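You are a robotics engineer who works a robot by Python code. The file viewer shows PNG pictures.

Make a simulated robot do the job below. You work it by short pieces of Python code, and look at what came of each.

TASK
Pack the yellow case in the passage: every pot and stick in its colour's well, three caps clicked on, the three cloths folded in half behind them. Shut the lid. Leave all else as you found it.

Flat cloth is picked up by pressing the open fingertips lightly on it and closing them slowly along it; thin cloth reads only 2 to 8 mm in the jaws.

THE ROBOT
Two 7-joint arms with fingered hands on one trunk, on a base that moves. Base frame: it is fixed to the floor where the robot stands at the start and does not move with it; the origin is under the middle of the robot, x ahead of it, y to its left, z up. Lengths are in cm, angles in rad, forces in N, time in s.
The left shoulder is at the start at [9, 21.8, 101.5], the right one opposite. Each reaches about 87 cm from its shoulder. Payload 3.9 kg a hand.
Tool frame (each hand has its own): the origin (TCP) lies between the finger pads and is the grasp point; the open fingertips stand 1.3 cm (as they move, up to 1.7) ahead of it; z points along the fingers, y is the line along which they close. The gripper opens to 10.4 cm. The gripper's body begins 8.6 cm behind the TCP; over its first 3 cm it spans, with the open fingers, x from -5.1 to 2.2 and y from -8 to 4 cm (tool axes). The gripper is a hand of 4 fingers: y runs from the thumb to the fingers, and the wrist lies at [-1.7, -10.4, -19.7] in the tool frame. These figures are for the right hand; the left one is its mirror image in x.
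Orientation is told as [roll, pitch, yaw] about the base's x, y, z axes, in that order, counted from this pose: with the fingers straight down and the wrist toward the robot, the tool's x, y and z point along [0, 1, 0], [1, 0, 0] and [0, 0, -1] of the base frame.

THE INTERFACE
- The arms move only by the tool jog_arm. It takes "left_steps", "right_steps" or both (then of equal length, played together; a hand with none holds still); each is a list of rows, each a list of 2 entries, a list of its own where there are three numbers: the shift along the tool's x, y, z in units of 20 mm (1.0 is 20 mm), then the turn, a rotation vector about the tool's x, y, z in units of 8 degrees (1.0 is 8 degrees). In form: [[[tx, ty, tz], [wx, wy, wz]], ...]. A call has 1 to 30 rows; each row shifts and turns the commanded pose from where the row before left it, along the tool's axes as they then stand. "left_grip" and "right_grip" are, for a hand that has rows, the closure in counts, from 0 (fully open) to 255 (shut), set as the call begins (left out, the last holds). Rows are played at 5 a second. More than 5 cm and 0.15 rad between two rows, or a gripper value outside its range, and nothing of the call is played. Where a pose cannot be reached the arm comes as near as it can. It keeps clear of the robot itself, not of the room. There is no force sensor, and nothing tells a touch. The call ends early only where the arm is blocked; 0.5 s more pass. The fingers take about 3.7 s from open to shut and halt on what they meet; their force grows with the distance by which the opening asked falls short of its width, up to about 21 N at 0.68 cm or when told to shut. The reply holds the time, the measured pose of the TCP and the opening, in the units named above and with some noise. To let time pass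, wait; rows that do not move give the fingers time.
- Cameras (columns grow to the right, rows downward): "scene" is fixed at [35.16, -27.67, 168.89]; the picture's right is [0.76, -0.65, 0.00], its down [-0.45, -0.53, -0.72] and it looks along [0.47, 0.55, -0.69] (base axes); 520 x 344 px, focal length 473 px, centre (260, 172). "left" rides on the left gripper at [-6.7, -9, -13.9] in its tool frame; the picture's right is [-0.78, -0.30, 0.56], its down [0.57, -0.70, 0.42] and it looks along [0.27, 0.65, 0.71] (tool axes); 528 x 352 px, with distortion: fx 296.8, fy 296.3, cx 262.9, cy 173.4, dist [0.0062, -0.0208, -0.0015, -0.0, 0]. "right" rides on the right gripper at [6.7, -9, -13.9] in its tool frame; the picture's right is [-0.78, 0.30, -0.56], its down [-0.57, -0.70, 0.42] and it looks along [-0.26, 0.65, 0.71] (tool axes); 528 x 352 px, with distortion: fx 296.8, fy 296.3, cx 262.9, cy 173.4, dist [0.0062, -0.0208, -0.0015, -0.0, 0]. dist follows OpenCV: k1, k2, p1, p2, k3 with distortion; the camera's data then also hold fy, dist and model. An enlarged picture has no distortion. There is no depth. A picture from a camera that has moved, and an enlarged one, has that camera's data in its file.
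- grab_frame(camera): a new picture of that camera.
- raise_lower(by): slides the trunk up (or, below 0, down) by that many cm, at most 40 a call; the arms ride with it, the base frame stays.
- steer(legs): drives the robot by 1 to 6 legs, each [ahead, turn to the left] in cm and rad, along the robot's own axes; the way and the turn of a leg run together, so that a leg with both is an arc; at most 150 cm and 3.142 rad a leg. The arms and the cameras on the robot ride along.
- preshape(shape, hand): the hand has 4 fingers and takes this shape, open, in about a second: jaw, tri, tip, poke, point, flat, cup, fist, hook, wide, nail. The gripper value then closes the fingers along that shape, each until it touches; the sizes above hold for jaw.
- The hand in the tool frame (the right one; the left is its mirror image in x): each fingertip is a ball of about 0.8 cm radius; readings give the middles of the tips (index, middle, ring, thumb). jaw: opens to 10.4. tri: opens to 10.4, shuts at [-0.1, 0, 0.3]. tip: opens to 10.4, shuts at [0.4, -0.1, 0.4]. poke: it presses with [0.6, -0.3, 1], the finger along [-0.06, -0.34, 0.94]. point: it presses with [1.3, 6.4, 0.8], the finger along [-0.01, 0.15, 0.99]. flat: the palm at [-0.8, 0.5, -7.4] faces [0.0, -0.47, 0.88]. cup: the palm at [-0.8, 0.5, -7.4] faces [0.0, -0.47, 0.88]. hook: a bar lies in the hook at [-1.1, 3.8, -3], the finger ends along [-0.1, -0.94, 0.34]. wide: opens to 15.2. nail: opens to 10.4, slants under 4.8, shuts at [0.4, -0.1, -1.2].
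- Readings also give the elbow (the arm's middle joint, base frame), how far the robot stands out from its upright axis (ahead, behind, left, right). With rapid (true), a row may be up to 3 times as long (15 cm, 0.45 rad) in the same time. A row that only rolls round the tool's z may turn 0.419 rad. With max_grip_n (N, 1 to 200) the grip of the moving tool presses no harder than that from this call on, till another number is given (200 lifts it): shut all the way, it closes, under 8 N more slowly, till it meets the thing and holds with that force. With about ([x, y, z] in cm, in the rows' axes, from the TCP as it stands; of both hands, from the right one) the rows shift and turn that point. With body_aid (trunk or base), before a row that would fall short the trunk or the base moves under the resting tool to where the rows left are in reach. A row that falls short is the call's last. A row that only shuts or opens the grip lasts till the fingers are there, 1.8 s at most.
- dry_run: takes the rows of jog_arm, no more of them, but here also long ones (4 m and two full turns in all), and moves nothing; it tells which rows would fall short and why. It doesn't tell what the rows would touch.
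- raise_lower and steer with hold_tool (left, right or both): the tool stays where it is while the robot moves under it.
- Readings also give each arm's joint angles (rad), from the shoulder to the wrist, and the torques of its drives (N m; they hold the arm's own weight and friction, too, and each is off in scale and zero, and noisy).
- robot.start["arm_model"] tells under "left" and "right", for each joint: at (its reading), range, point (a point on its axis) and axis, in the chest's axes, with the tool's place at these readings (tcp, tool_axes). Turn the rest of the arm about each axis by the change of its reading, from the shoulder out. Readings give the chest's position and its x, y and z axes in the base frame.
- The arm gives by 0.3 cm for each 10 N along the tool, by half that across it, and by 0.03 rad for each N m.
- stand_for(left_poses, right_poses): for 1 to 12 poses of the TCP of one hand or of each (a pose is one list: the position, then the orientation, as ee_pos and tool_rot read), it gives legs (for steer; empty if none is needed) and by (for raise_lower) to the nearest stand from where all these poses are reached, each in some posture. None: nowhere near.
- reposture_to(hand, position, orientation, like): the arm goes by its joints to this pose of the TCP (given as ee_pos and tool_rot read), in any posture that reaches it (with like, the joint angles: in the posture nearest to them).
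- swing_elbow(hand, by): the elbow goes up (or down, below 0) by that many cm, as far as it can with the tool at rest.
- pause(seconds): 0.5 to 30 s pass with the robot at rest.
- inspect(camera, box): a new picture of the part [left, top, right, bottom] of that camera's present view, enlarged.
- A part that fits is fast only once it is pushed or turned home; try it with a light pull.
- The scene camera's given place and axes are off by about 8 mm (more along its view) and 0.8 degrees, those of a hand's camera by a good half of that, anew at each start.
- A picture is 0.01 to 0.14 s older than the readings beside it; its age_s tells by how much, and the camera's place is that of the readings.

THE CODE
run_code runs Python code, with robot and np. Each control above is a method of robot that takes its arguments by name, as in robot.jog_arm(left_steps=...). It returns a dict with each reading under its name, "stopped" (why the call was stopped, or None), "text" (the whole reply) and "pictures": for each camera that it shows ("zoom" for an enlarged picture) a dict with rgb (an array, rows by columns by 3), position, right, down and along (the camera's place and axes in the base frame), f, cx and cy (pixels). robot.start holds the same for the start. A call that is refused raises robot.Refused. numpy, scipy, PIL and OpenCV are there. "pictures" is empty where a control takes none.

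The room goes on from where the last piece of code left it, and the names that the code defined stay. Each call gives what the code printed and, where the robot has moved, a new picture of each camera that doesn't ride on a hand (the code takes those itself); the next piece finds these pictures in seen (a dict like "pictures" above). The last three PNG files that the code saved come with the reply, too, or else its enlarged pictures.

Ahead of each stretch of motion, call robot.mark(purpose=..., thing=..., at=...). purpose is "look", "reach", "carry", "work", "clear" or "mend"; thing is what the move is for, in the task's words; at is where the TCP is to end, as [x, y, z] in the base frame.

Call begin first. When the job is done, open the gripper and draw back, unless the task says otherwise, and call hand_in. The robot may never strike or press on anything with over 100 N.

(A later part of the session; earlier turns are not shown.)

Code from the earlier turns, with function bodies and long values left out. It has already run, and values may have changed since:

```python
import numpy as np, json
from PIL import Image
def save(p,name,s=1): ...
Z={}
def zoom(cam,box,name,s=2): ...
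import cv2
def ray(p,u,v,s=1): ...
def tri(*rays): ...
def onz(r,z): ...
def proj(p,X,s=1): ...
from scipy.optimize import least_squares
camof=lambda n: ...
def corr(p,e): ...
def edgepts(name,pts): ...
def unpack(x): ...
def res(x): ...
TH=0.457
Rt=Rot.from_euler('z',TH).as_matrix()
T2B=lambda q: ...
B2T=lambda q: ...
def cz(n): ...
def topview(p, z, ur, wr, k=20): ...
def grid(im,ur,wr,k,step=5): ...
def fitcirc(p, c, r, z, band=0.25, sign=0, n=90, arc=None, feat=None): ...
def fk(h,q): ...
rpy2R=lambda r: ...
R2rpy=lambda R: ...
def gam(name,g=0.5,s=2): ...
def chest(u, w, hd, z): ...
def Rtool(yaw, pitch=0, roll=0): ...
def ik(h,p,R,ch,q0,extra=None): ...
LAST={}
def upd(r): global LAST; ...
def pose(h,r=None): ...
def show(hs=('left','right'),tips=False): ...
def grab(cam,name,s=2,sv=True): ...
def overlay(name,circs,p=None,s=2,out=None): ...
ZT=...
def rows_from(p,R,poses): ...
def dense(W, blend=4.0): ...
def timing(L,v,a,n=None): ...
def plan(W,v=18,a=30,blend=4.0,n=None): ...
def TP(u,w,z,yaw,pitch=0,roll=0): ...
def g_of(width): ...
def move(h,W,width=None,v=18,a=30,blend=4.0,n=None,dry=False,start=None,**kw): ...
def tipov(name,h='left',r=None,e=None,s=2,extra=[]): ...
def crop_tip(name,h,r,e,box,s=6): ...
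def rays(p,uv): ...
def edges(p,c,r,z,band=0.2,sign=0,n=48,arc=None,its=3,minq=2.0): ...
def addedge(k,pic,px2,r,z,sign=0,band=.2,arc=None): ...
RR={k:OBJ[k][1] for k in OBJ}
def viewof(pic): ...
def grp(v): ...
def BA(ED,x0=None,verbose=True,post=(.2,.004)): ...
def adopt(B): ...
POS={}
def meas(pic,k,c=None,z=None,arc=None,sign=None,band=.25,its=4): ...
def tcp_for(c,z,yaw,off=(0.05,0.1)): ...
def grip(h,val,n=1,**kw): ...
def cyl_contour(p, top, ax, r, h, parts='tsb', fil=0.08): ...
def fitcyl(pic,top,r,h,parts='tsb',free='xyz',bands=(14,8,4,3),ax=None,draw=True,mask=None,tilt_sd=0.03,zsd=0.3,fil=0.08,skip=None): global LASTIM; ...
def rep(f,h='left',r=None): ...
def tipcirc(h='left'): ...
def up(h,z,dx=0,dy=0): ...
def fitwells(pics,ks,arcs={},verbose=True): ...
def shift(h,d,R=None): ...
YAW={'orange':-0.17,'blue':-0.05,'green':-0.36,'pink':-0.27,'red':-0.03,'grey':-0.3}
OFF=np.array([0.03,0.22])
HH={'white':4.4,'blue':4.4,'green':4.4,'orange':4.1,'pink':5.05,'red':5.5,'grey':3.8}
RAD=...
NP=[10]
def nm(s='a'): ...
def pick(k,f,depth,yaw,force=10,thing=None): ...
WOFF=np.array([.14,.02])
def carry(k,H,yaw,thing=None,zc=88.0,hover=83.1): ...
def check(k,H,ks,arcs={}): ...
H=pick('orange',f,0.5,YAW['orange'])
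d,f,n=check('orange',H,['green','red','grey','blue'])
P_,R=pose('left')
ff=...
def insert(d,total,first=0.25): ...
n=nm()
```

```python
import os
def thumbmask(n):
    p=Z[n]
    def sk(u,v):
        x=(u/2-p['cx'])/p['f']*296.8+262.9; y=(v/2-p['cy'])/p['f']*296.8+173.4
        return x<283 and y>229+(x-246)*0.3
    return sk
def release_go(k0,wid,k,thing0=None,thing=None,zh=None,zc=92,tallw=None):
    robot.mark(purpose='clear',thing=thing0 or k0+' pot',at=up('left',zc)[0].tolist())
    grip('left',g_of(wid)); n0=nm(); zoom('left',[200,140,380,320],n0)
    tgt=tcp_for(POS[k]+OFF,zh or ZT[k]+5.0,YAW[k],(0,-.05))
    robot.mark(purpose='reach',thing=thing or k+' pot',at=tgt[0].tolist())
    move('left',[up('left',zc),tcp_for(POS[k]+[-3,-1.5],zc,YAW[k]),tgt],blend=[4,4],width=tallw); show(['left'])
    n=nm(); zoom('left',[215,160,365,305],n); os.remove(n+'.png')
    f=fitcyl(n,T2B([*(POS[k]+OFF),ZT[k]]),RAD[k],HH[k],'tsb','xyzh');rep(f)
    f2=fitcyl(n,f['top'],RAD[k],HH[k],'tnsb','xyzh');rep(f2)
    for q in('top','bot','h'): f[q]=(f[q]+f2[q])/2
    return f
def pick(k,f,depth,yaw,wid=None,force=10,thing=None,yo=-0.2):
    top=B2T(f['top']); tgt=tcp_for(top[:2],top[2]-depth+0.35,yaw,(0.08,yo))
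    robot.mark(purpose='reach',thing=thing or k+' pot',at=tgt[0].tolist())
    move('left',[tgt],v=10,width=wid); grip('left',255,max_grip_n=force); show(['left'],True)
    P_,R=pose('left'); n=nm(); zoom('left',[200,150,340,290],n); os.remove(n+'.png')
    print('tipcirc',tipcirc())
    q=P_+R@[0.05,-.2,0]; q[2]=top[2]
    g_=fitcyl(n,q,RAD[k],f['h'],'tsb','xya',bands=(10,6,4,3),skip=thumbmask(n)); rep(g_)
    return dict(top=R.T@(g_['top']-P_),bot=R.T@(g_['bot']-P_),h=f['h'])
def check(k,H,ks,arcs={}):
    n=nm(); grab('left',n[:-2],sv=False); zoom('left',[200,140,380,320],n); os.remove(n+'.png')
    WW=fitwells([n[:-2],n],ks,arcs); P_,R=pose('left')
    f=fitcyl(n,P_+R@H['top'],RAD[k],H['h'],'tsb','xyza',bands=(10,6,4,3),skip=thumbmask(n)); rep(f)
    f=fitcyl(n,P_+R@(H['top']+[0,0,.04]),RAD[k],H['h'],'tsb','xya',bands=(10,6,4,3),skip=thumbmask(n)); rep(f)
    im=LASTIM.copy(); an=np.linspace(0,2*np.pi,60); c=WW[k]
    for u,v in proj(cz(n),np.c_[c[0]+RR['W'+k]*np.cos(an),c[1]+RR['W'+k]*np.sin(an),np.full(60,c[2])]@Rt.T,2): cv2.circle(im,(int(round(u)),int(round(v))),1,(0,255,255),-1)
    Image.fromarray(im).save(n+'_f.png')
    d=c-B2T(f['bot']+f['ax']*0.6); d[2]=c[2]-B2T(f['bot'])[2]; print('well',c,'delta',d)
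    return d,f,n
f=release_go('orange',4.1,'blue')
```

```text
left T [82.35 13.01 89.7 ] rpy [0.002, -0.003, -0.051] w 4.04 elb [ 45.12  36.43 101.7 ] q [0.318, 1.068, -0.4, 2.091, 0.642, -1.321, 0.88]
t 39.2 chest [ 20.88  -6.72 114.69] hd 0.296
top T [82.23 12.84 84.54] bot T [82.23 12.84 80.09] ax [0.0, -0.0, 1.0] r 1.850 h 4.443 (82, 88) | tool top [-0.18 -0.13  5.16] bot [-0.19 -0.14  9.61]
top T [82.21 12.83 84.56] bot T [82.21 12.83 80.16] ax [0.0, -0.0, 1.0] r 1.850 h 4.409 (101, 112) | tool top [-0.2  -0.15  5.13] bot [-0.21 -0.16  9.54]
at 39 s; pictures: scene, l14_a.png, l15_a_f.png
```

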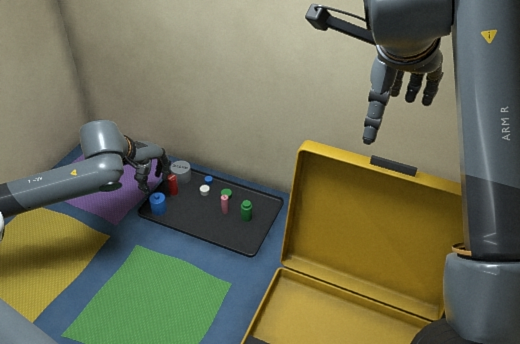

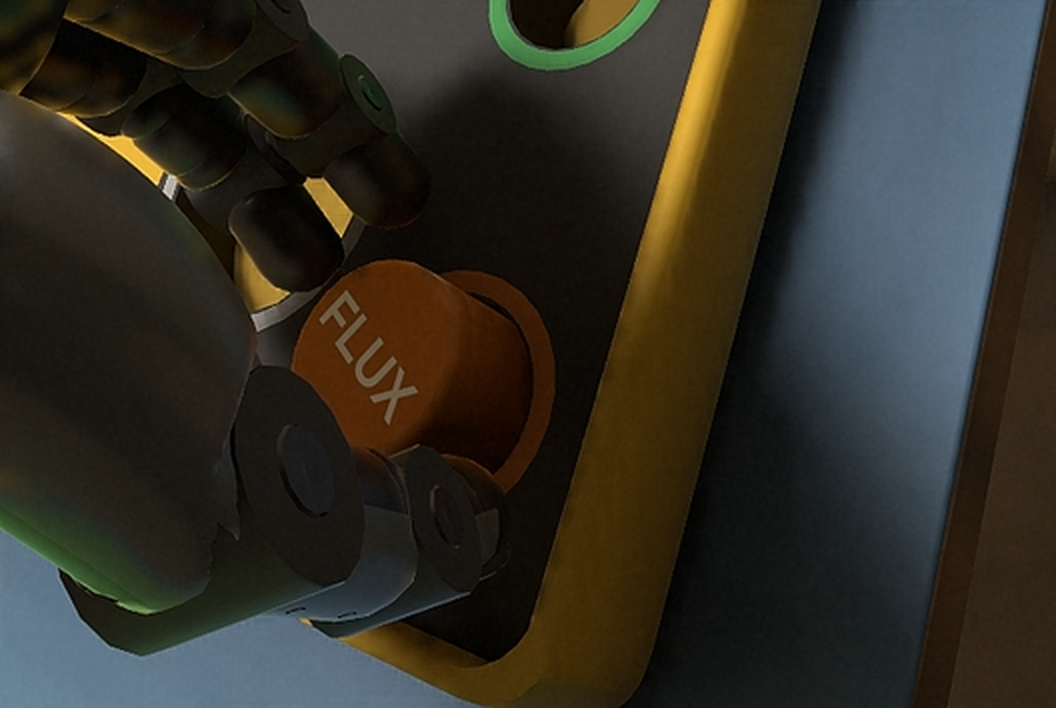

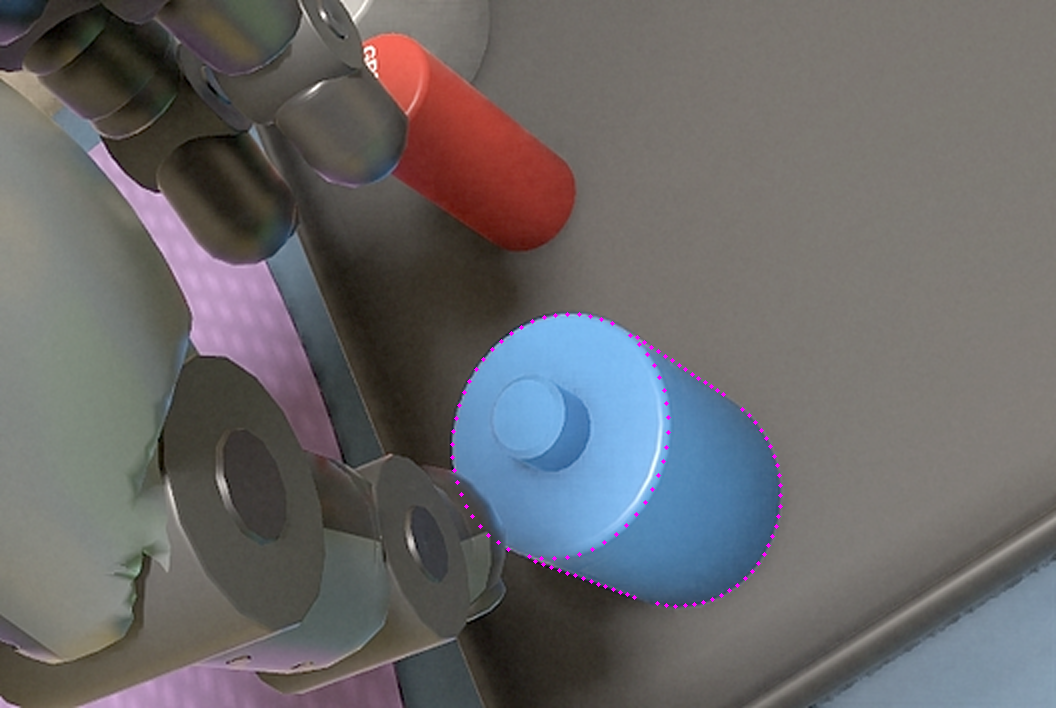

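```python
H=pick('blue',f,0.6,YAW['blue'],wid=5.2)
carry('blue',H,-1.15)
d,f,n=check('blue',H,['red','pink','blue'],arcs={'blue':(1.7,4.1)})
```

```text
left T [82.35 12.75 84.27] rpy [-0.002, 0.005, -0.05] w 2.96 elb [44.22 35.77 99.79] q [0.271, 1.012, -0.473, 2.023, 0.539, -1.225, 0.888]
   tips [[-0.88, 2.19, 0.41], [1.14, 2.19, 0.41], [3.02, -0.72, -5.56], [-0.01, -2.5, 0.36]] tq [9.68, 8.59, 9.02, 5.68, -1.41, 0.55, -0.03]
t 41.8 chest [ 20.9   -6.72 114.69] hd 0.296
tipcirc [ 0.13 -0.05  2.46]
top T [82.45 12.87 84.55] bot T [82.47 12.89 80.12] ax [-0.004, -0.005, 1.0] r 1.850 h 4.426 (58, 88) | tool top [ 0.12  0.09 -0.28] bot [0.15 0.13 4.15]
left T [ 57.2  -48.52  87.04] rpy [0.003, 0.002, -1.15] w 2.9 elb [ 56.29  -3.39 110.31] q [1.478, -0.103, -1.461, 1.312, 0.899, -0.942, 0.923]
   tips [[-0.88, 2.19, 0.41], [1.14, 2.19, 0.41], [2.93, -0.54, -6.37], [-0.05, -2.36, 0.29]] tq [12.35, 4.02, 9.88, 2.26, -1.3, 0.43, -0.01]
t 47.5 chest [ 20.88  -6.76 114.63] hd 0.296
wells [('red', 48), ('pink', 60), ('blue', 60), ('red', 25), ('pink', 60), ('blue', 60)] [0.251, -0.011, 0.05, 0.005, 0.001, 0.02] rms 0.012
top T [ 57.3  -48.64  87.36] bot T [ 57.41 -48.54  82.93] ax [-0.024, -0.023, 0.999] r 1.850 h 4.426 (57, 88) | tool top [ 0.05  0.15 -0.32] bot [0.17 0.11 4.11]
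top T [ 57.38 -48.7   87.28] bot T [ 57.44 -48.55  82.86] ax [-0.013, -0.033, 0.999] r 1.850 h 4.426 (58, 88) | tool top [ 0.09  0.24 -0.24] bot [0.19 0.14 4.18]
well [ 57.43 -48.48  82.47] delta [ 0.    0.09 -0.39]
at 48 s; pictures: scene, l16_a_f.png, l17_a_f.png
```

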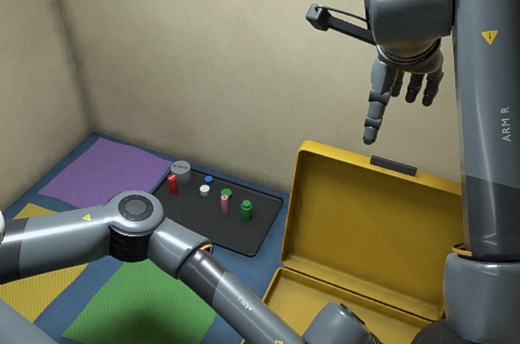

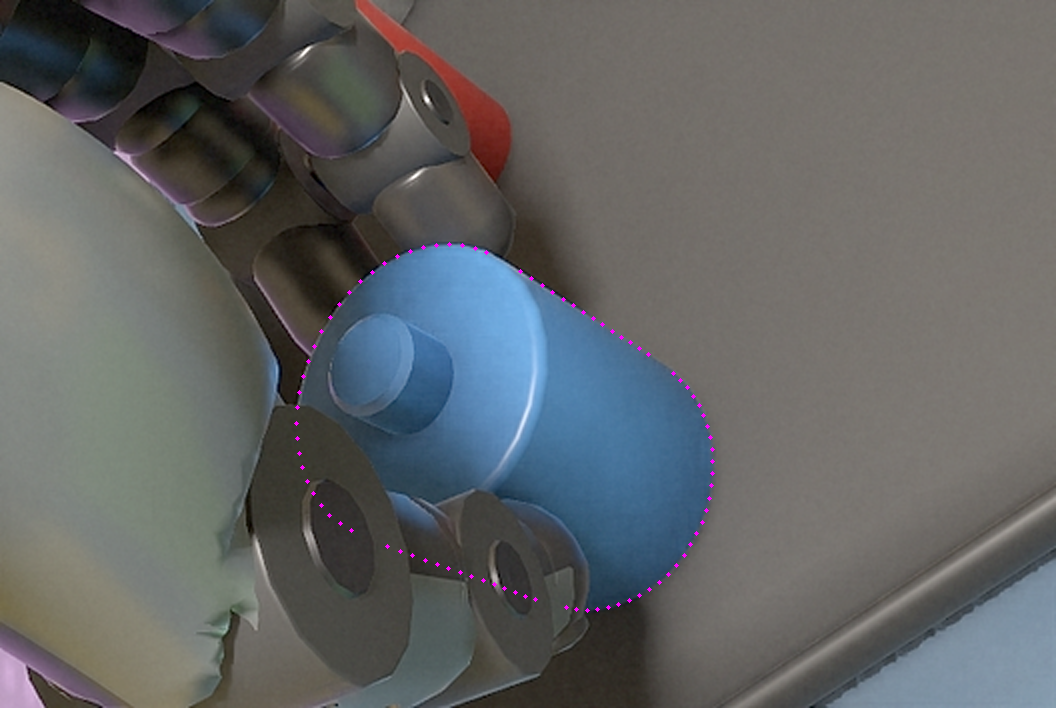

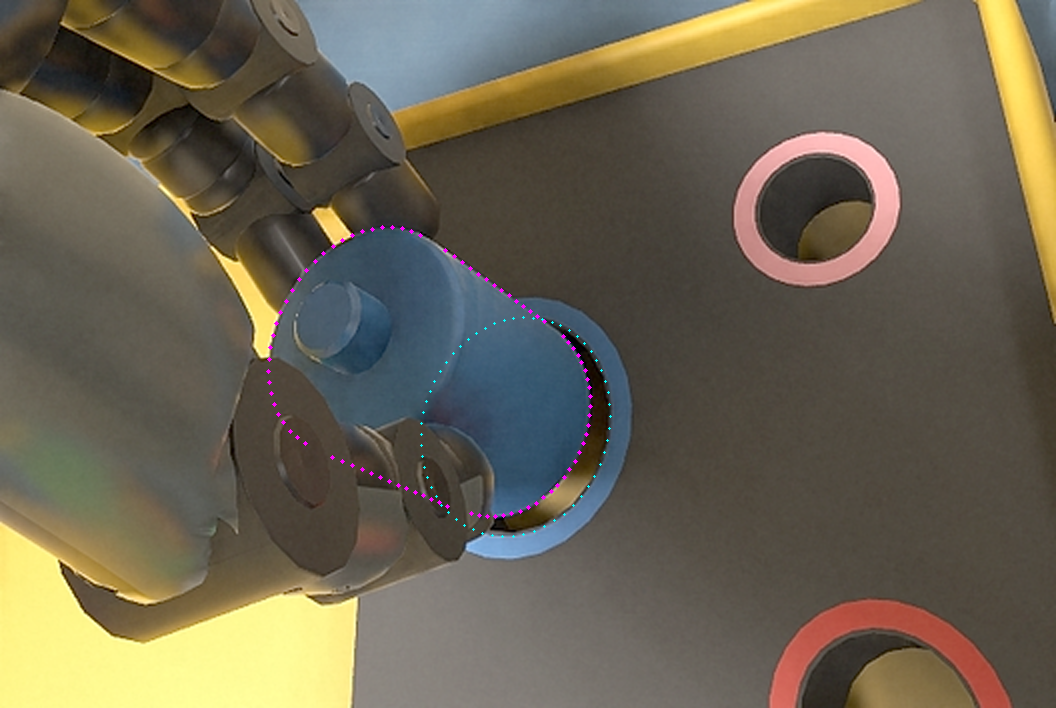

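```python
def fitwells(pics,ks,arcs={},verbose=True):
    data=[]
    for pic in pics:
        p=cz(pic)
        for k in ks:
            e=edges(p,POS['W'+k]+WOFF,RR['W'+k],ZT['W'+k]-.1,.3,1,arc=arcs.get(k),its=3,n=60)
            if e is not None and e['n']>=14: data.append((k,p,rays(p,e['px'])@np.array([p['right'],p['down'],p['along']])))
    c0=np.mean([POS['W'+k] for k,_,_ in data],0)
    def cen(k,x):
        d=POS['W'+k]-c0; return np.r_[POS['W'+k]+x[:2]+x[3]*np.array([-d[1],d[0]]),ZT['W'+k]+x[2]+x[4]*d[0]+x[5]*d[1]]
    def f(x):
        r=[(x-[.1,0,-.1,0,0,0])/[1,1,.2,.005,.003,.003]]
        for k,p,D in data:
            c=cen(k,x); Q=B2T(p['position']+D*((c[2]-p['position'][2])/D[:,2])[:,None]); e=(np.linalg.norm(Q[:,:2]-c[:2],axis=1)-RR['W'+k])/.05
            r.append(np.sign(e)*np.sqrt(np.log1p(e*e))*0.6)
        return np.concatenate(r)
    s=least_squares(f,np.array([.1,0,-.1,0,0,0]),x_scale=[1,1,1,.01,.01,.01])
    if verbose: print('wells',[(k,len(D)) for k,_,D in data],np.round(s.x,3).tolist(),'rms',np.round(np.median(np.abs(s.fun[6:]))*.05/.6,3))
    return {k[1:]:cen(k[1:],s.x) for k in POS if k[0]=='W'}
WW=fitwells([n[:-2],n],['red','pink','blue'],{'blue':(1.7,4.1)});print(WW['blue'])
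WW=fitwells([n[:-2]],['red','pink']);print(WW['blue'])
for pic in(n[:-2],n):
    for k in('red','pink'): meas(pic,'W'+k,z=82.3)
    meas(pic,'Wblue',z=82.3,arc=(1.7,4.1))
overlay(n[:-2],[(WW[k][:2],WW[k][2],RR['W'+k]) for k in WW])
```

```text
wells [('red', 48), ('pink', 60), ('blue', 60), ('red', 25), ('pink', 60), ('blue', 60)] [0.272, -0.021, -0.02, 0.001, 0.001, 0.001] rms 0.014
[ 57.45 -48.51  82.41]
wells [('red', 48), ('pink', 60)] [0.272, -0.034, -0.035, 0.0, -0.0, 0.0] rms 0.008
[ 57.45 -48.52  82.39]
Wred: at z=82.30 c=[ 51.43 -43.6 ] r=1.269 n=58 | by radius [ 51.38 -43.59  82.5 ]
Wpink: at z=82.30 c=[ 51.52 -51.63] r=1.029 n=72 | by radius [ 51.47 -51.54  82.48]
Wblue: at z=82.30 c=[ 57.53 -48.55] r=2.016 n=71 | by radius [ 57.51 -48.54  82.32]
Wred: at z=82.30 c=[ 51.45 -43.58] r=1.283 n=29 | by radius [ 51.35 -43.56  82.7 ]
Wpink: at z=82.30 c=[ 51.51 -51.61] r=1.037 n=72 | by radius [ 51.43 -51.46  82.62]
Wblue: at z=82.30 c=[ 57.5  -48.54] r=2.014 n=71 | by radius [ 57.49 -48.54  82.31]
at 48 s; pictures: l17_o.png
```

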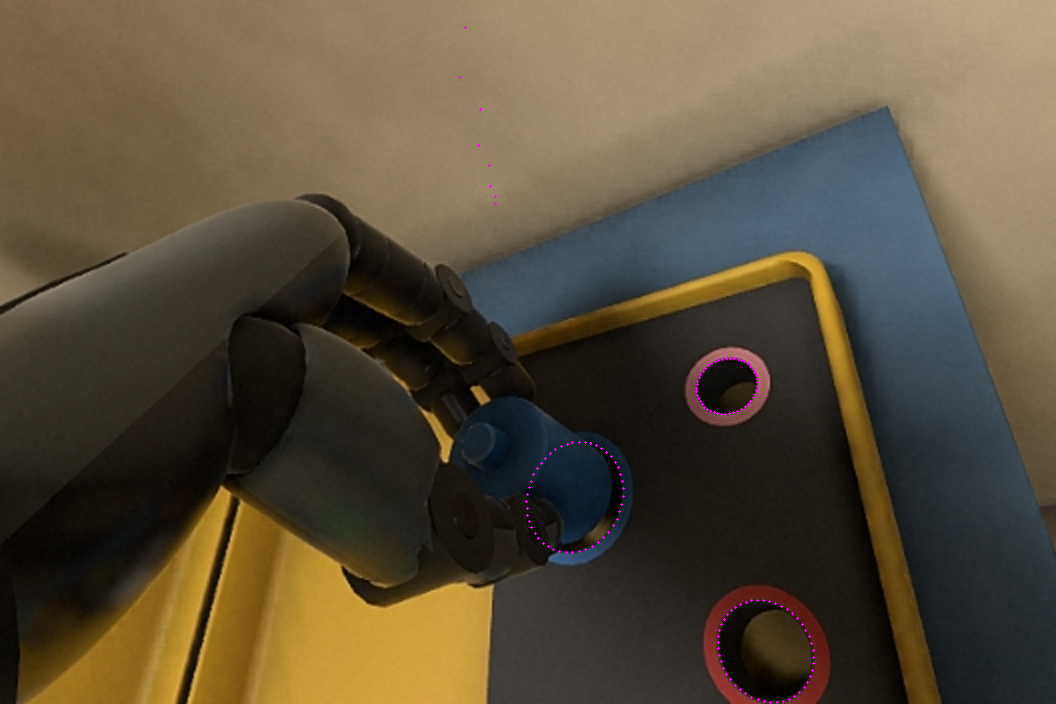

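```python
insert([.04,.05],2.62)
n=nm(); zoom('left',[200,140,380,320],n);
```

```text
aim [ 57.24 -48.47  84.42]
left T [ 57.29 -48.53  84.48] rpy [0.002, -0.002, -1.15] w 2.92 elb [ 56.23  -4.15 112.49] q [1.576, -0.105, -1.618, 1.29, 0.967, -0.799, 1.033]
   tips [[-0.88, 2.19, 0.41], [1.14, 2.19, 0.41], [2.93, -0.54, -6.37], [-0.05, -2.36, 0.29]] tq [12.18, 5.3, 8.76, 0.91, -1.07, 0.47, 0.03]
t 48.9 chest [ 20.88  -6.74 114.64] hd 0.296
at 49 s; pictures: scene, l18_a.png
```

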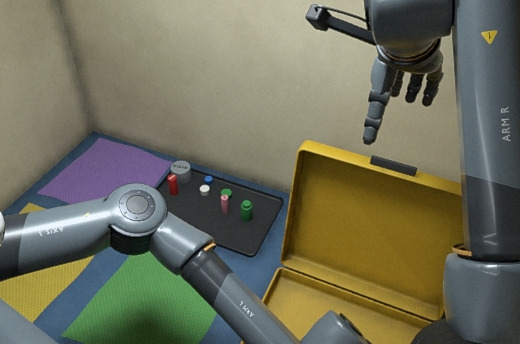

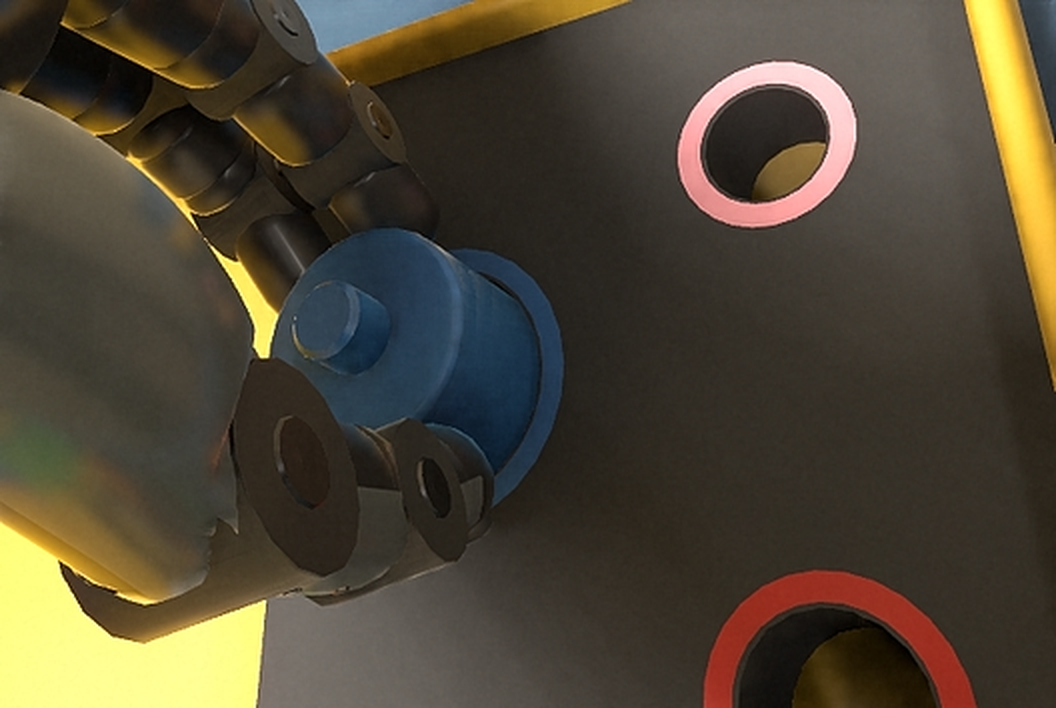

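```python
def via(a,b,z,ya,yb):
    # extra waypoint if the straight line passes near the lid's left edge
    a=np.array(a[:2],float);b=np.array(b[:2],float)
    if (a[0]-73)*(b[0]-73)<0:
        t=(73-a[0])/(b[0]-a[0]); w=a[1]+t*(b[1]-a[1])
        if w<-13: return [tcp_for([72,-13],z,ya+(yb-ya)*t)]
    return []
def cyaw(h='left'): return LAST[h+'_tool_rot'][2]-TH
def release_go(k0,wid,k,thing0=None,thing=None,zh=None,zc=92,tallw=None):
    robot.mark(purpose='clear',thing=thing0 or k0+' pot',at=up('left',zc)[0].tolist())
    grip('left',g_of(wid)); n0=nm(); zoom('left',[200,140,380,320],n0)
    tgt=tcp_for(POS[k]+OFF,zh or ZT[k]+5.0,YAW[k],(0,-.05))
    robot.mark(purpose='reach',thing=thing or k+' pot',at=tgt[0].tolist())
    V=via(B2T(pose('left')[0]),POS[k],zc,cyaw(),YAW[k])
    move('left',[up('left',zc),*V,tcp_for(POS[k]+[-2,-.5],zc,YAW[k]),tgt],blend=[4]+[10]*len(V)+[4],width=tallw,v=20); show(['left'])
    n=nm(); zoom('left',[215,160,365,305],n); os.remove(n+'.png')
    f=fitcyl(n,T2B([*(POS[k]+OFF),ZT[k]]),RAD[k],HH[k],'tsb','xyzh');rep(f)
    f2=fitcyl(n,f['top'],RAD[k],HH[k],'tnsb','xyzh');rep(f2)
    for q in('top','bot','h'): f[q]=(f[q]+f2[q])/2
    return f
def carry(k,H,yaw,thing=None,zc=88.0,hover=83.1):
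    L=H['bot'][2]; c=POS['W'+k]+WOFF
    tgt=tcp_for(c,hover+L-0.1,yaw,H['bot'][:2])
    V=via(B2T(pose('left')[0]),c,zc+L,cyaw(),yaw)
    W=[up('left',zc+L),*V,tcp_for(c+[.3,.3],zc+L,yaw),tgt]
    robot.mark(purpose='carry',thing=thing or k+' pot',at=tgt[0].tolist())
    move('left',W,blend=[4]+[10]*len(V)+[3.5],v=20); show(['left'],True)
f=release_go('blue',4.6,'green')
```

```text
left T [89.09 -7.81 89.62] rpy [0.002, -0.002, -0.358] w 4.56 elb [ 59.9   25.05 118.1 ] q [1.449, 0.969, -1.621, 1.716, 0.974, -0.836, 1.171]
t 54.5 chest [ 20.92  -6.73 114.74] hd 0.296
top T [89.25 -7.78 84.8 ] bot T [89.25 -7.78 80.01] ax [0.0, -0.0, 1.0] r 1.350 h 4.787 (72, 88) | tool top [0.07 0.13 4.83] bot [0.06 0.12 9.61]
top T [89.22 -7.79 84.92] bot T [89.22 -7.79 80.07] ax [0.0, -0.0, 1.0] r 1.350 h 4.854 (82, 112) | tool top [0.06 0.11 4.7 ] bot [0.05 0.1  9.55]
at 55 s; pictures: scene, l19_a.png, l20_a_f.png
```

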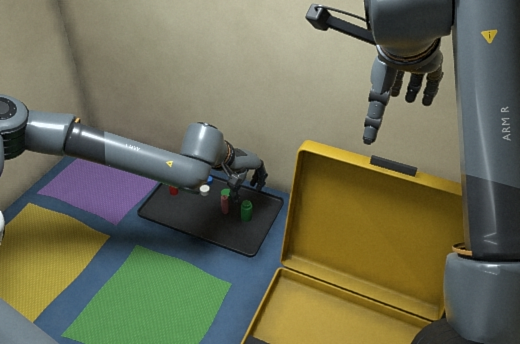

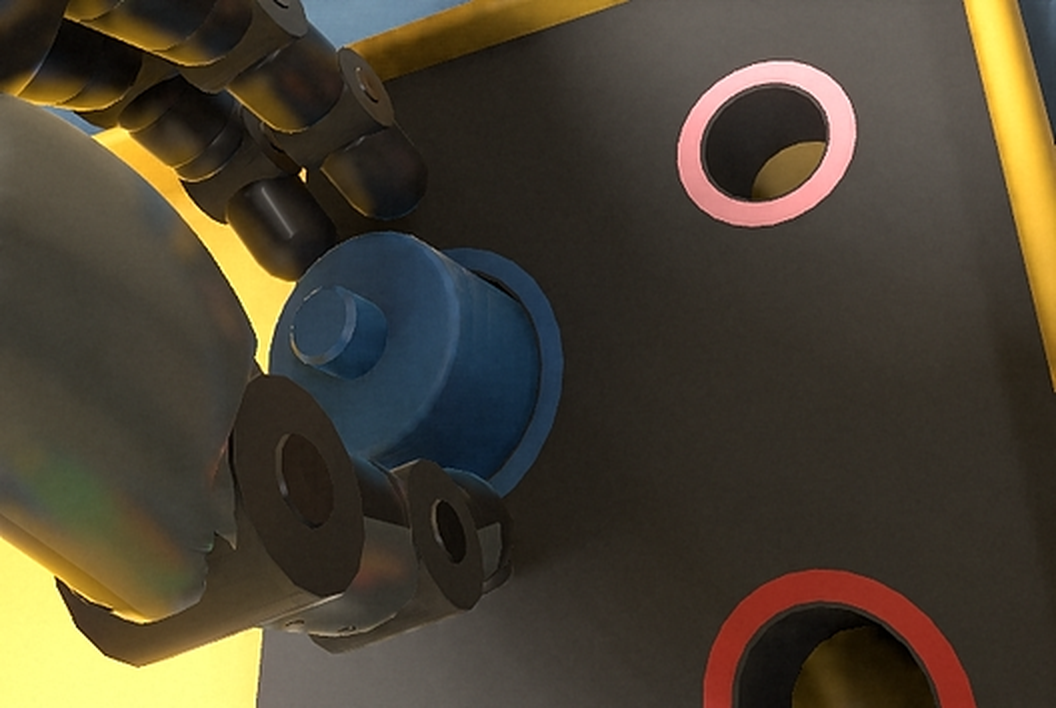

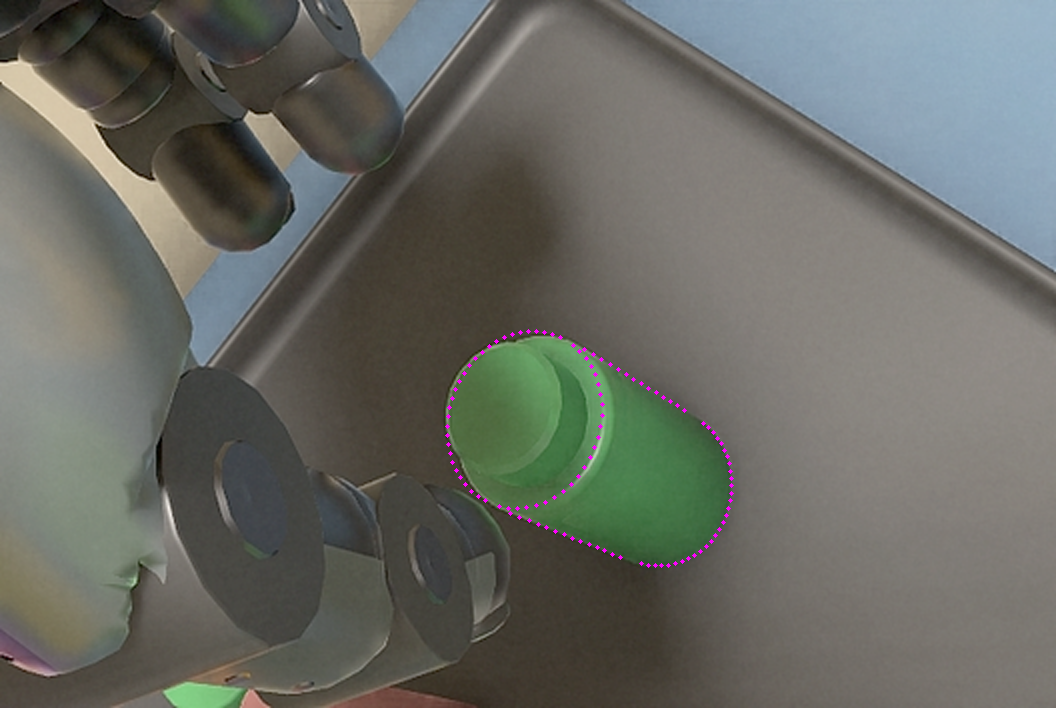

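```python
_cc=cyl_contour
NECK=None
def cyl_contour(p,top,ax,r,h,parts='tsb',fil=0.08):
    if NECK is None: return _cc(p,top,ax,r,h,parts,fil)
    A=_cc(p,top,ax,r,h,parts.replace('t','')+('n' if 'n' not in parts else ''),fil); Bq=_cc(p,top+ax*NECK[1],ax,NECK[0],NECK[1],'t',0.15)
    return np.r_[A[0],Bq[0]],np.r_[A[1],Bq[1]]
NECK=(1.0,0.88)
f=fitcyl('l20_a',T2B([89.23,-7.79,84.5]),1.35,4.42,'tsb','xyz');rep(f)
H=pick('green',f,0.6,YAW['green'],wid=4.2)
carry('green',H,-1.15)
d,f,n=check('green',H,['red','pink','green'],arcs={'green':(1.7,4.1)})
```

```text
top T [89.   -7.86 85.01] bot T [89.   -7.86 80.59] ax [0.0, -0.0, 1.0] r 1.350 h 4.420 (97, 112) | tool top [-0.08 -0.07  4.61] bot [-0.09 -0.08  9.03]
left T [89.09 -8.05 84.79] rpy [-0.004, 0.004, -0.358] w 1.8 elb [ 60.16  24.23 115.19] q [1.361, 0.908, -1.635, 1.648, 0.881, -0.787, 1.211]
   tips [[-0.91, 1.64, 0.41], [1.03, 1.75, 0.42], [3.06, -0.71, -5.79], [0.04, -1.86, 0.29]] tq [15.44, 6.5, 9.53, 0.79, -1.12, 0.28, 0.0]
t 57.7 chest [ 20.9   -6.72 114.74] hd 0.296
tipcirc [0.15 0.05 1.91]
top T [89.12 -7.89 85.01] bot T [89.1  -7.82 80.59] ax [0.004, -0.015, 1.0] r 1.350 h 4.420 (67, 112) | tool top [ 0.16 -0.03 -0.22] bot [ 0.23 -0.06  4.2 ]
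left T [ 50.98 -33.61  87.  ] rpy [-0.002, -0.003, -1.148] w 1.86 elb [ 61.8    8.07 114.59] q [1.52, 0.363, -1.663, 2.077, 0.67, -1.002, 1.363]
   tips [[-0.91, 1.64, 0.41], [1.03, 1.75, 0.42], [2.99, -0.4, -6.39], [0.04, -1.86, 0.29]] tq [10.85, 3.71, 9.71, 2.13, -1.46, 0.32, 0.02]
t 62.0 chest [ 20.89  -6.73 114.73] hd 0.296
wells [('red', 51), ('pink', 57), ('green', 57), ('red', 22), ('green', 60)] [0.224, -0.026, -0.15, -0.002, 0.0, -0.001] rms 0.014
top T [ 51.55 -33.82  86.68] bot T [ 51.36 -33.64  82.27] ax [0.044, -0.04, 0.998] r 1.350 h 4.420 (62, 112) | tool top [0.44 0.42 0.32] bot [0.34 0.17 4.73]
top T [ 51.15 -33.55  87.18] bot T [ 51.14 -33.52  82.76] ax [0.0, -0.007, 1.0] r 1.350 h 4.420 (58, 112) | tool top [ 0.18  0.01 -0.18] bot [ 0.2  -0.03  4.24]
well [ 51.32 -33.58  82.27] delta [ 0.17 -0.05 -0.49]
at 62 s; pictures: scene, l20_a_f.png, l21_a_f.png, l22_a_f.png
```

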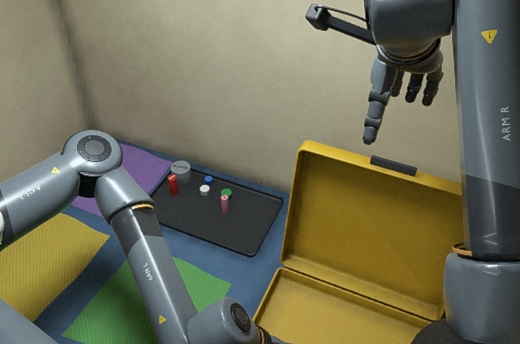

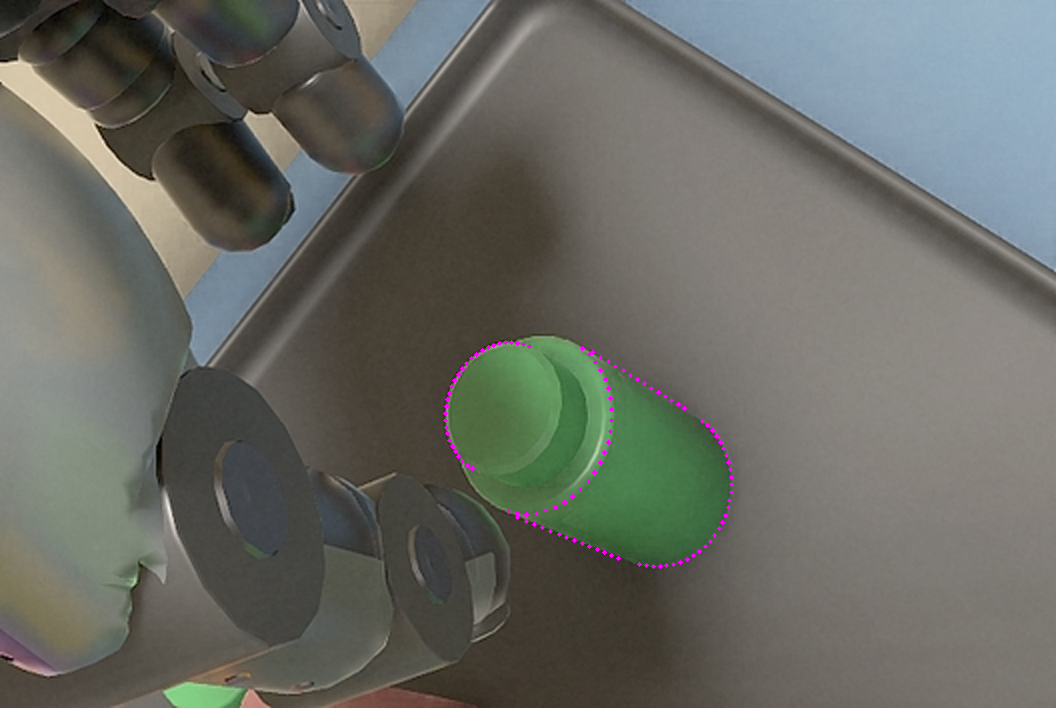

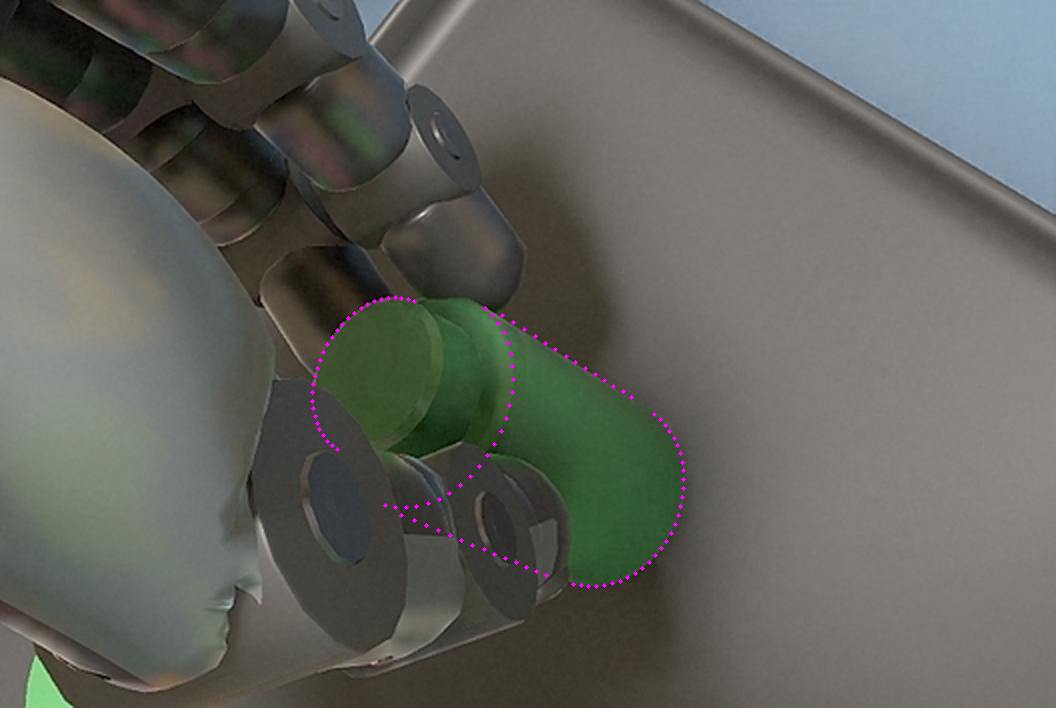

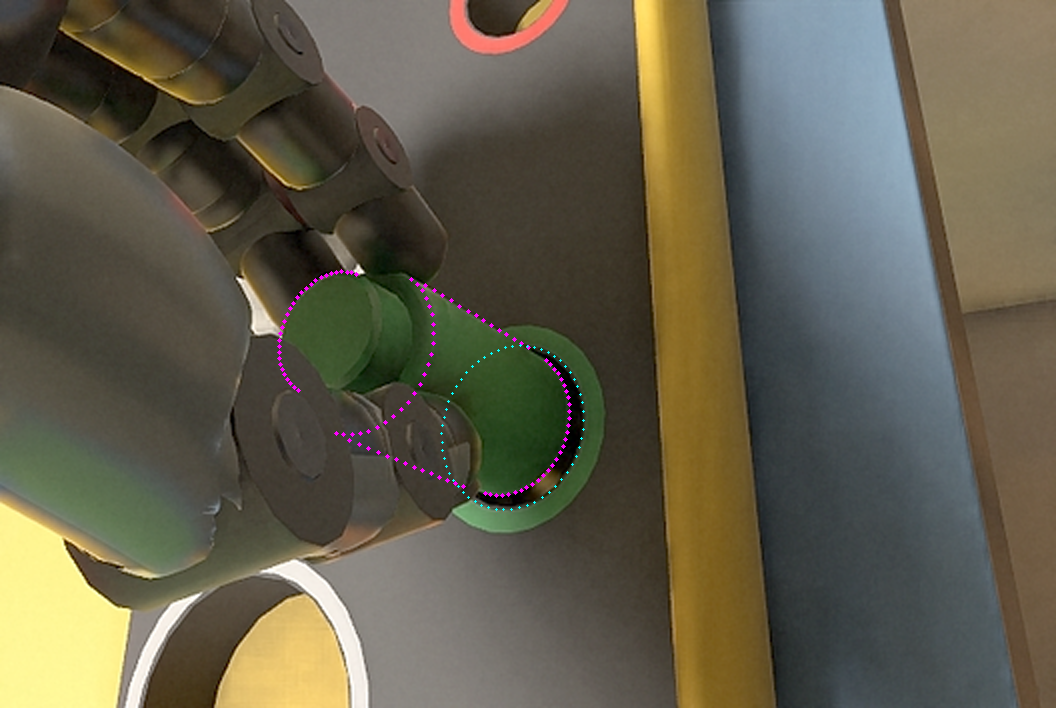

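```python
for pic in('l20_a','l3_a'):
    for nk in((1.0,.88),(1.0,1.0)):
        NECK=nk; ff=fitcyl(pic,T2B([89.2,-7.8,84.55]),1.35,4.42,'tsb','xyh',draw=False); print(pic,nk,end=' ');rep(ff)
NECK=(1.0,.95)
P_,R=pose('left')
for zt in(.1,.25):
    ff=fitcyl(n,P_+R@[.3,.25,zt],1.35,4.42,'tsb','xya',bands=(10,6,4,3),skip=thumbmask(n)); rep(ff)
zoom('left',[235,185,325,275],'l22_b');
```

```text
l20_a (1.0, 0.88) top T [89.33 -7.76 84.55] bot T [89.33 -7.76 79.81] ax [0.0, -0.0, 1.0] r 1.350 h 4.737 (93, 112) | tool top [45.59 -7.85  2.34] bot [45.6  -7.86  7.07]
l20_a (1.0, 1.0) top T [89.24 -7.78 84.55] bot T [89.24 -7.78 80.02] ax [0.0, -0.0, 1.0] r 1.350 h 4.534 (98, 112) | tool top [45.5  -7.86  2.34] bot [45.51 -7.88  6.87]
l3_a (1.0, 0.88) top T [89.18 -7.87 84.55] bot T [89.18 -7.87 79.95] ax [0.0, -0.0, 1.0] r 1.350 h 4.602 (105, 112) | tool top [45.41 -7.81  2.34] bot [45.42 -7.83  6.94]
l3_a (1.0, 1.0) top T [89.1  -7.87 84.55] bot T [89.1  -7.87 80.09] ax [0.0, -0.0, 1.0] r 1.350 h 4.464 (103, 112) | tool top [45.33 -7.85  2.34] bot [45.34 -7.86  6.8 ]
top T [ 51.31 -33.66  86.9 ] bot T [ 51.28 -33.6   82.48] ax [0.008, -0.015, 1.0] r 1.350 h 4.420 (60, 112) | tool top [0.28 0.18 0.1 ] bot [0.29 0.09 4.52]
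top T [ 51.45 -33.74  86.75] bot T [ 51.34 -33.63  82.33] ax [0.025, -0.024, 0.999] r 1.350 h 4.420 (59, 112) | tool top [0.38 0.31 0.25] bot [0.33 0.15 4.67]
at 62 s; pictures: l22_a_f.png, l22_b.png
```

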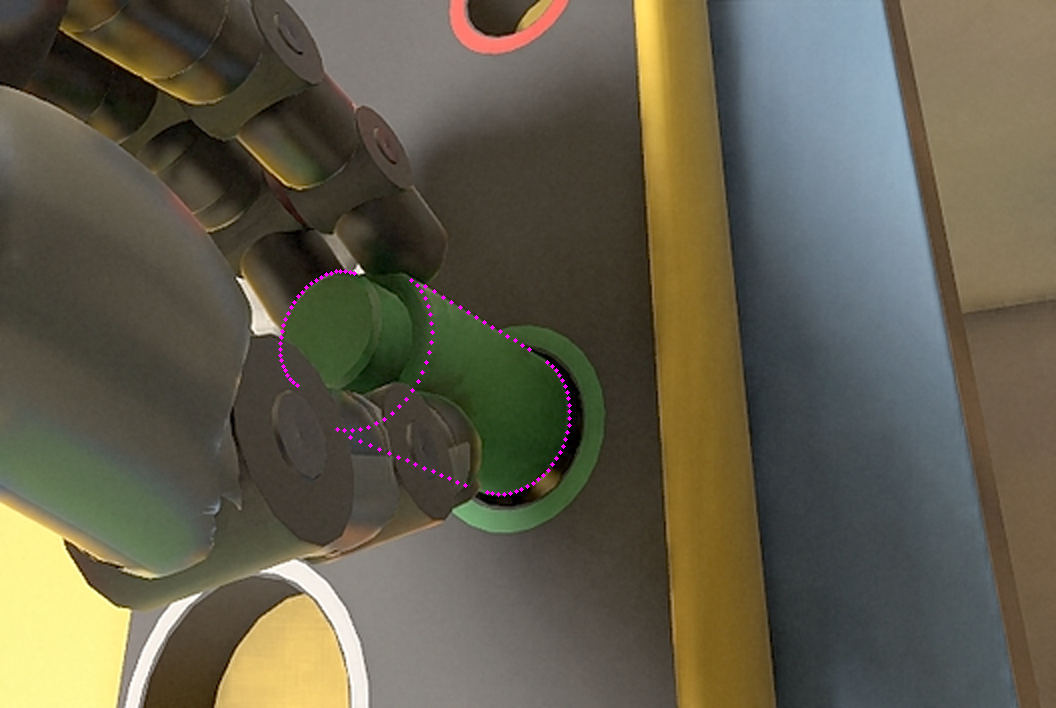

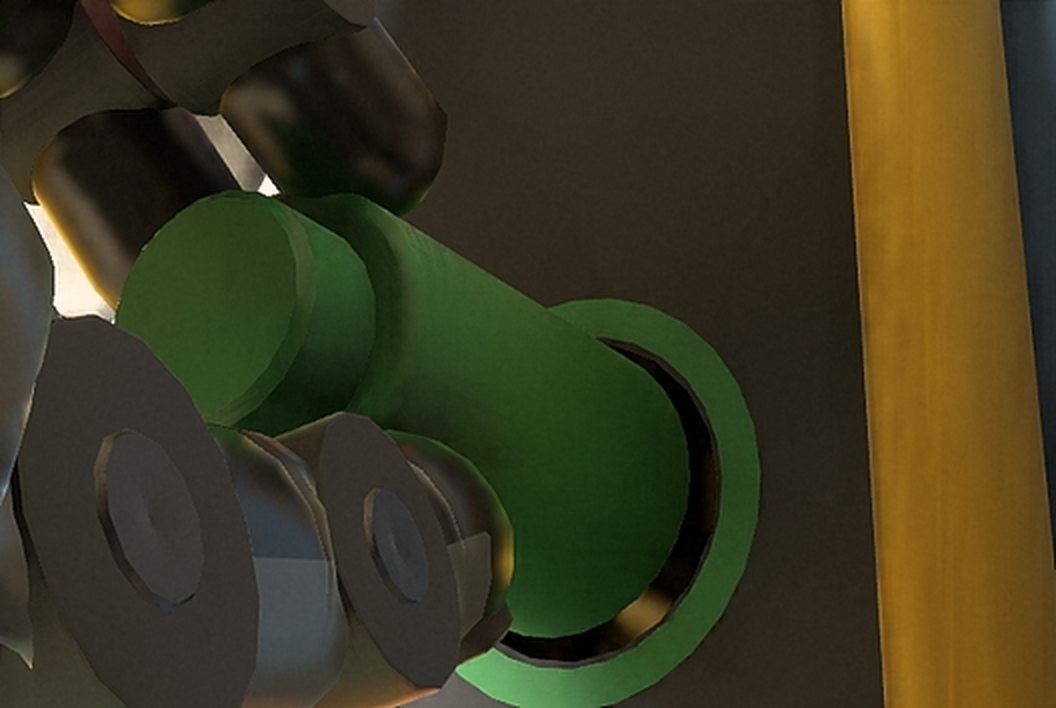

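```python
NECK=None
insert([-.01,.06],2.22,first=0.1)
n=nm(); zoom('left',[200,140,380,320],n);
```

```text
aim [ 50.97 -33.55  84.78]
left T [ 51.01 -33.55  84.84] rpy [0.007, -0.001, -1.15] w 1.86 elb [ 61.66   7.78 113.19] q [1.484, 0.34, -1.7, 2.046, 0.614, -0.993, 1.372]
   tips [[-0.91, 1.64, 0.41], [1.03, 1.75, 0.42], [2.99, -0.4, -6.39], [0.04, -1.86, 0.29]] tq [10.34, 3.13, 9.01, 2.28, -1.29, 0.3, 0.04]
t 63.1 chest [ 20.9   -6.73 114.73] hd 0.296
at 63 s; pictures: scene, l23_a.png
```

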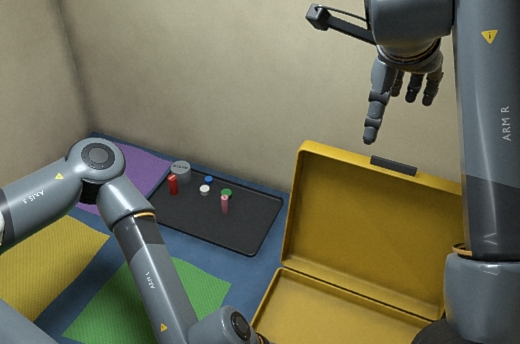

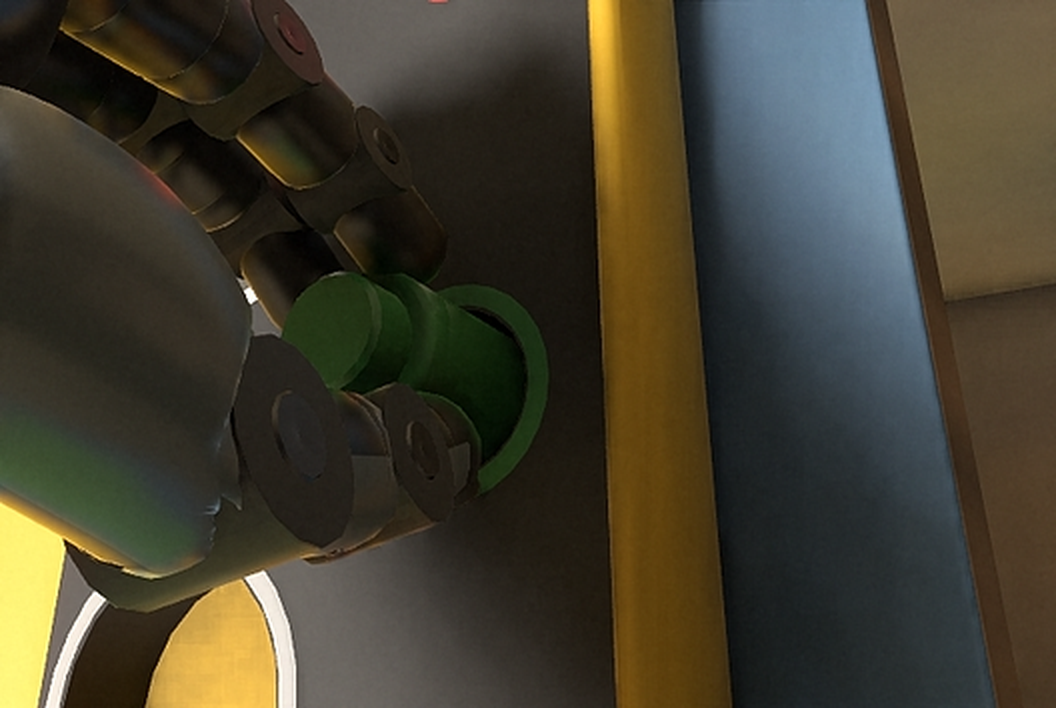

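```python
def release_go(k0,wid,k,thing0=None,thing=None,zh=None,zc=92,tallw=None):
    robot.mark(purpose='clear',thing=thing0 or k0+' pot',at=up('left',zc)[0].tolist())
    grip('left',g_of(wid)); n0=nm(); zoom('left',[200,140,380,320],n0)
    tgt=tcp_for(POS[k]+OFF,zh or ZT[k]+5.0,YAW[k],(0,-.05))
    robot.mark(purpose='reach',thing=thing or k+' pot',at=tgt[0].tolist())
    V=via(B2T(pose('left')[0]),POS[k],zc,cyaw(),YAW[k])
    move('left',[up('left',zc),*V,tcp_for(POS[k]+[-2,-.5],zc,YAW[k]),tgt],blend=[4]+[10]*len(V)+[4],width=tallw,v=20); show(['left'])
    return locate(k)
def locate(k,box=[215,160,365,305]):
    n=nm(); zoom('left',box,n); os.remove(n+'.png')
    f=fitcyl(n,T2B([*(POS[k]+OFF),ZT[k]]),RAD[k],HH[k],'tnsb','xyzh');rep(f)
    h=f['h']; top=f['top'].copy()
    for it in range(3):
        cam=cz(n)['position']; top=cam+(top-cam)*(80.15+h-cam[2])/(top[2]-cam[2])
        f=fitcyl(n,top,RAD[k],h,'tnsb','xyhr',bands=(6,4,3)); h=f['h']; top=f['top']
    rep(f); return f
f=release_go('green',3.6,'pink',thing='pink stick')
```

```text
left T [88.94 -2.07 90.08] rpy [-0.003, 0.005, -0.268] w 3.42 elb [ 57.85  28.61 118.89] q [1.431, 1.112, -1.625, 1.801, 0.97, -0.843, 1.203]
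t 68.7 chest [ 20.87  -6.71 114.68] hd 0.296
top T [88.75 -2.08 85.55] bot T [88.75 -2.08 80.53] ax [-0.0, -0.0, 1.0] r 0.850 h 5.019 (110, 112) | tool top [-0.05 -0.17  4.53] bot [-0.03 -0.14  9.55]
top T [88.93 -2.01 85.24] bot T [88.93 -2.01 80.14] ax [-0.0, -0.0, 1.0] r 0.865 h 5.099 (109, 112) | tool top [ 0.07 -0.01  4.84] bot [0.09 0.01 9.94]
at 69 s; pictures: scene, l24_a.png, l25_a_f.png
```

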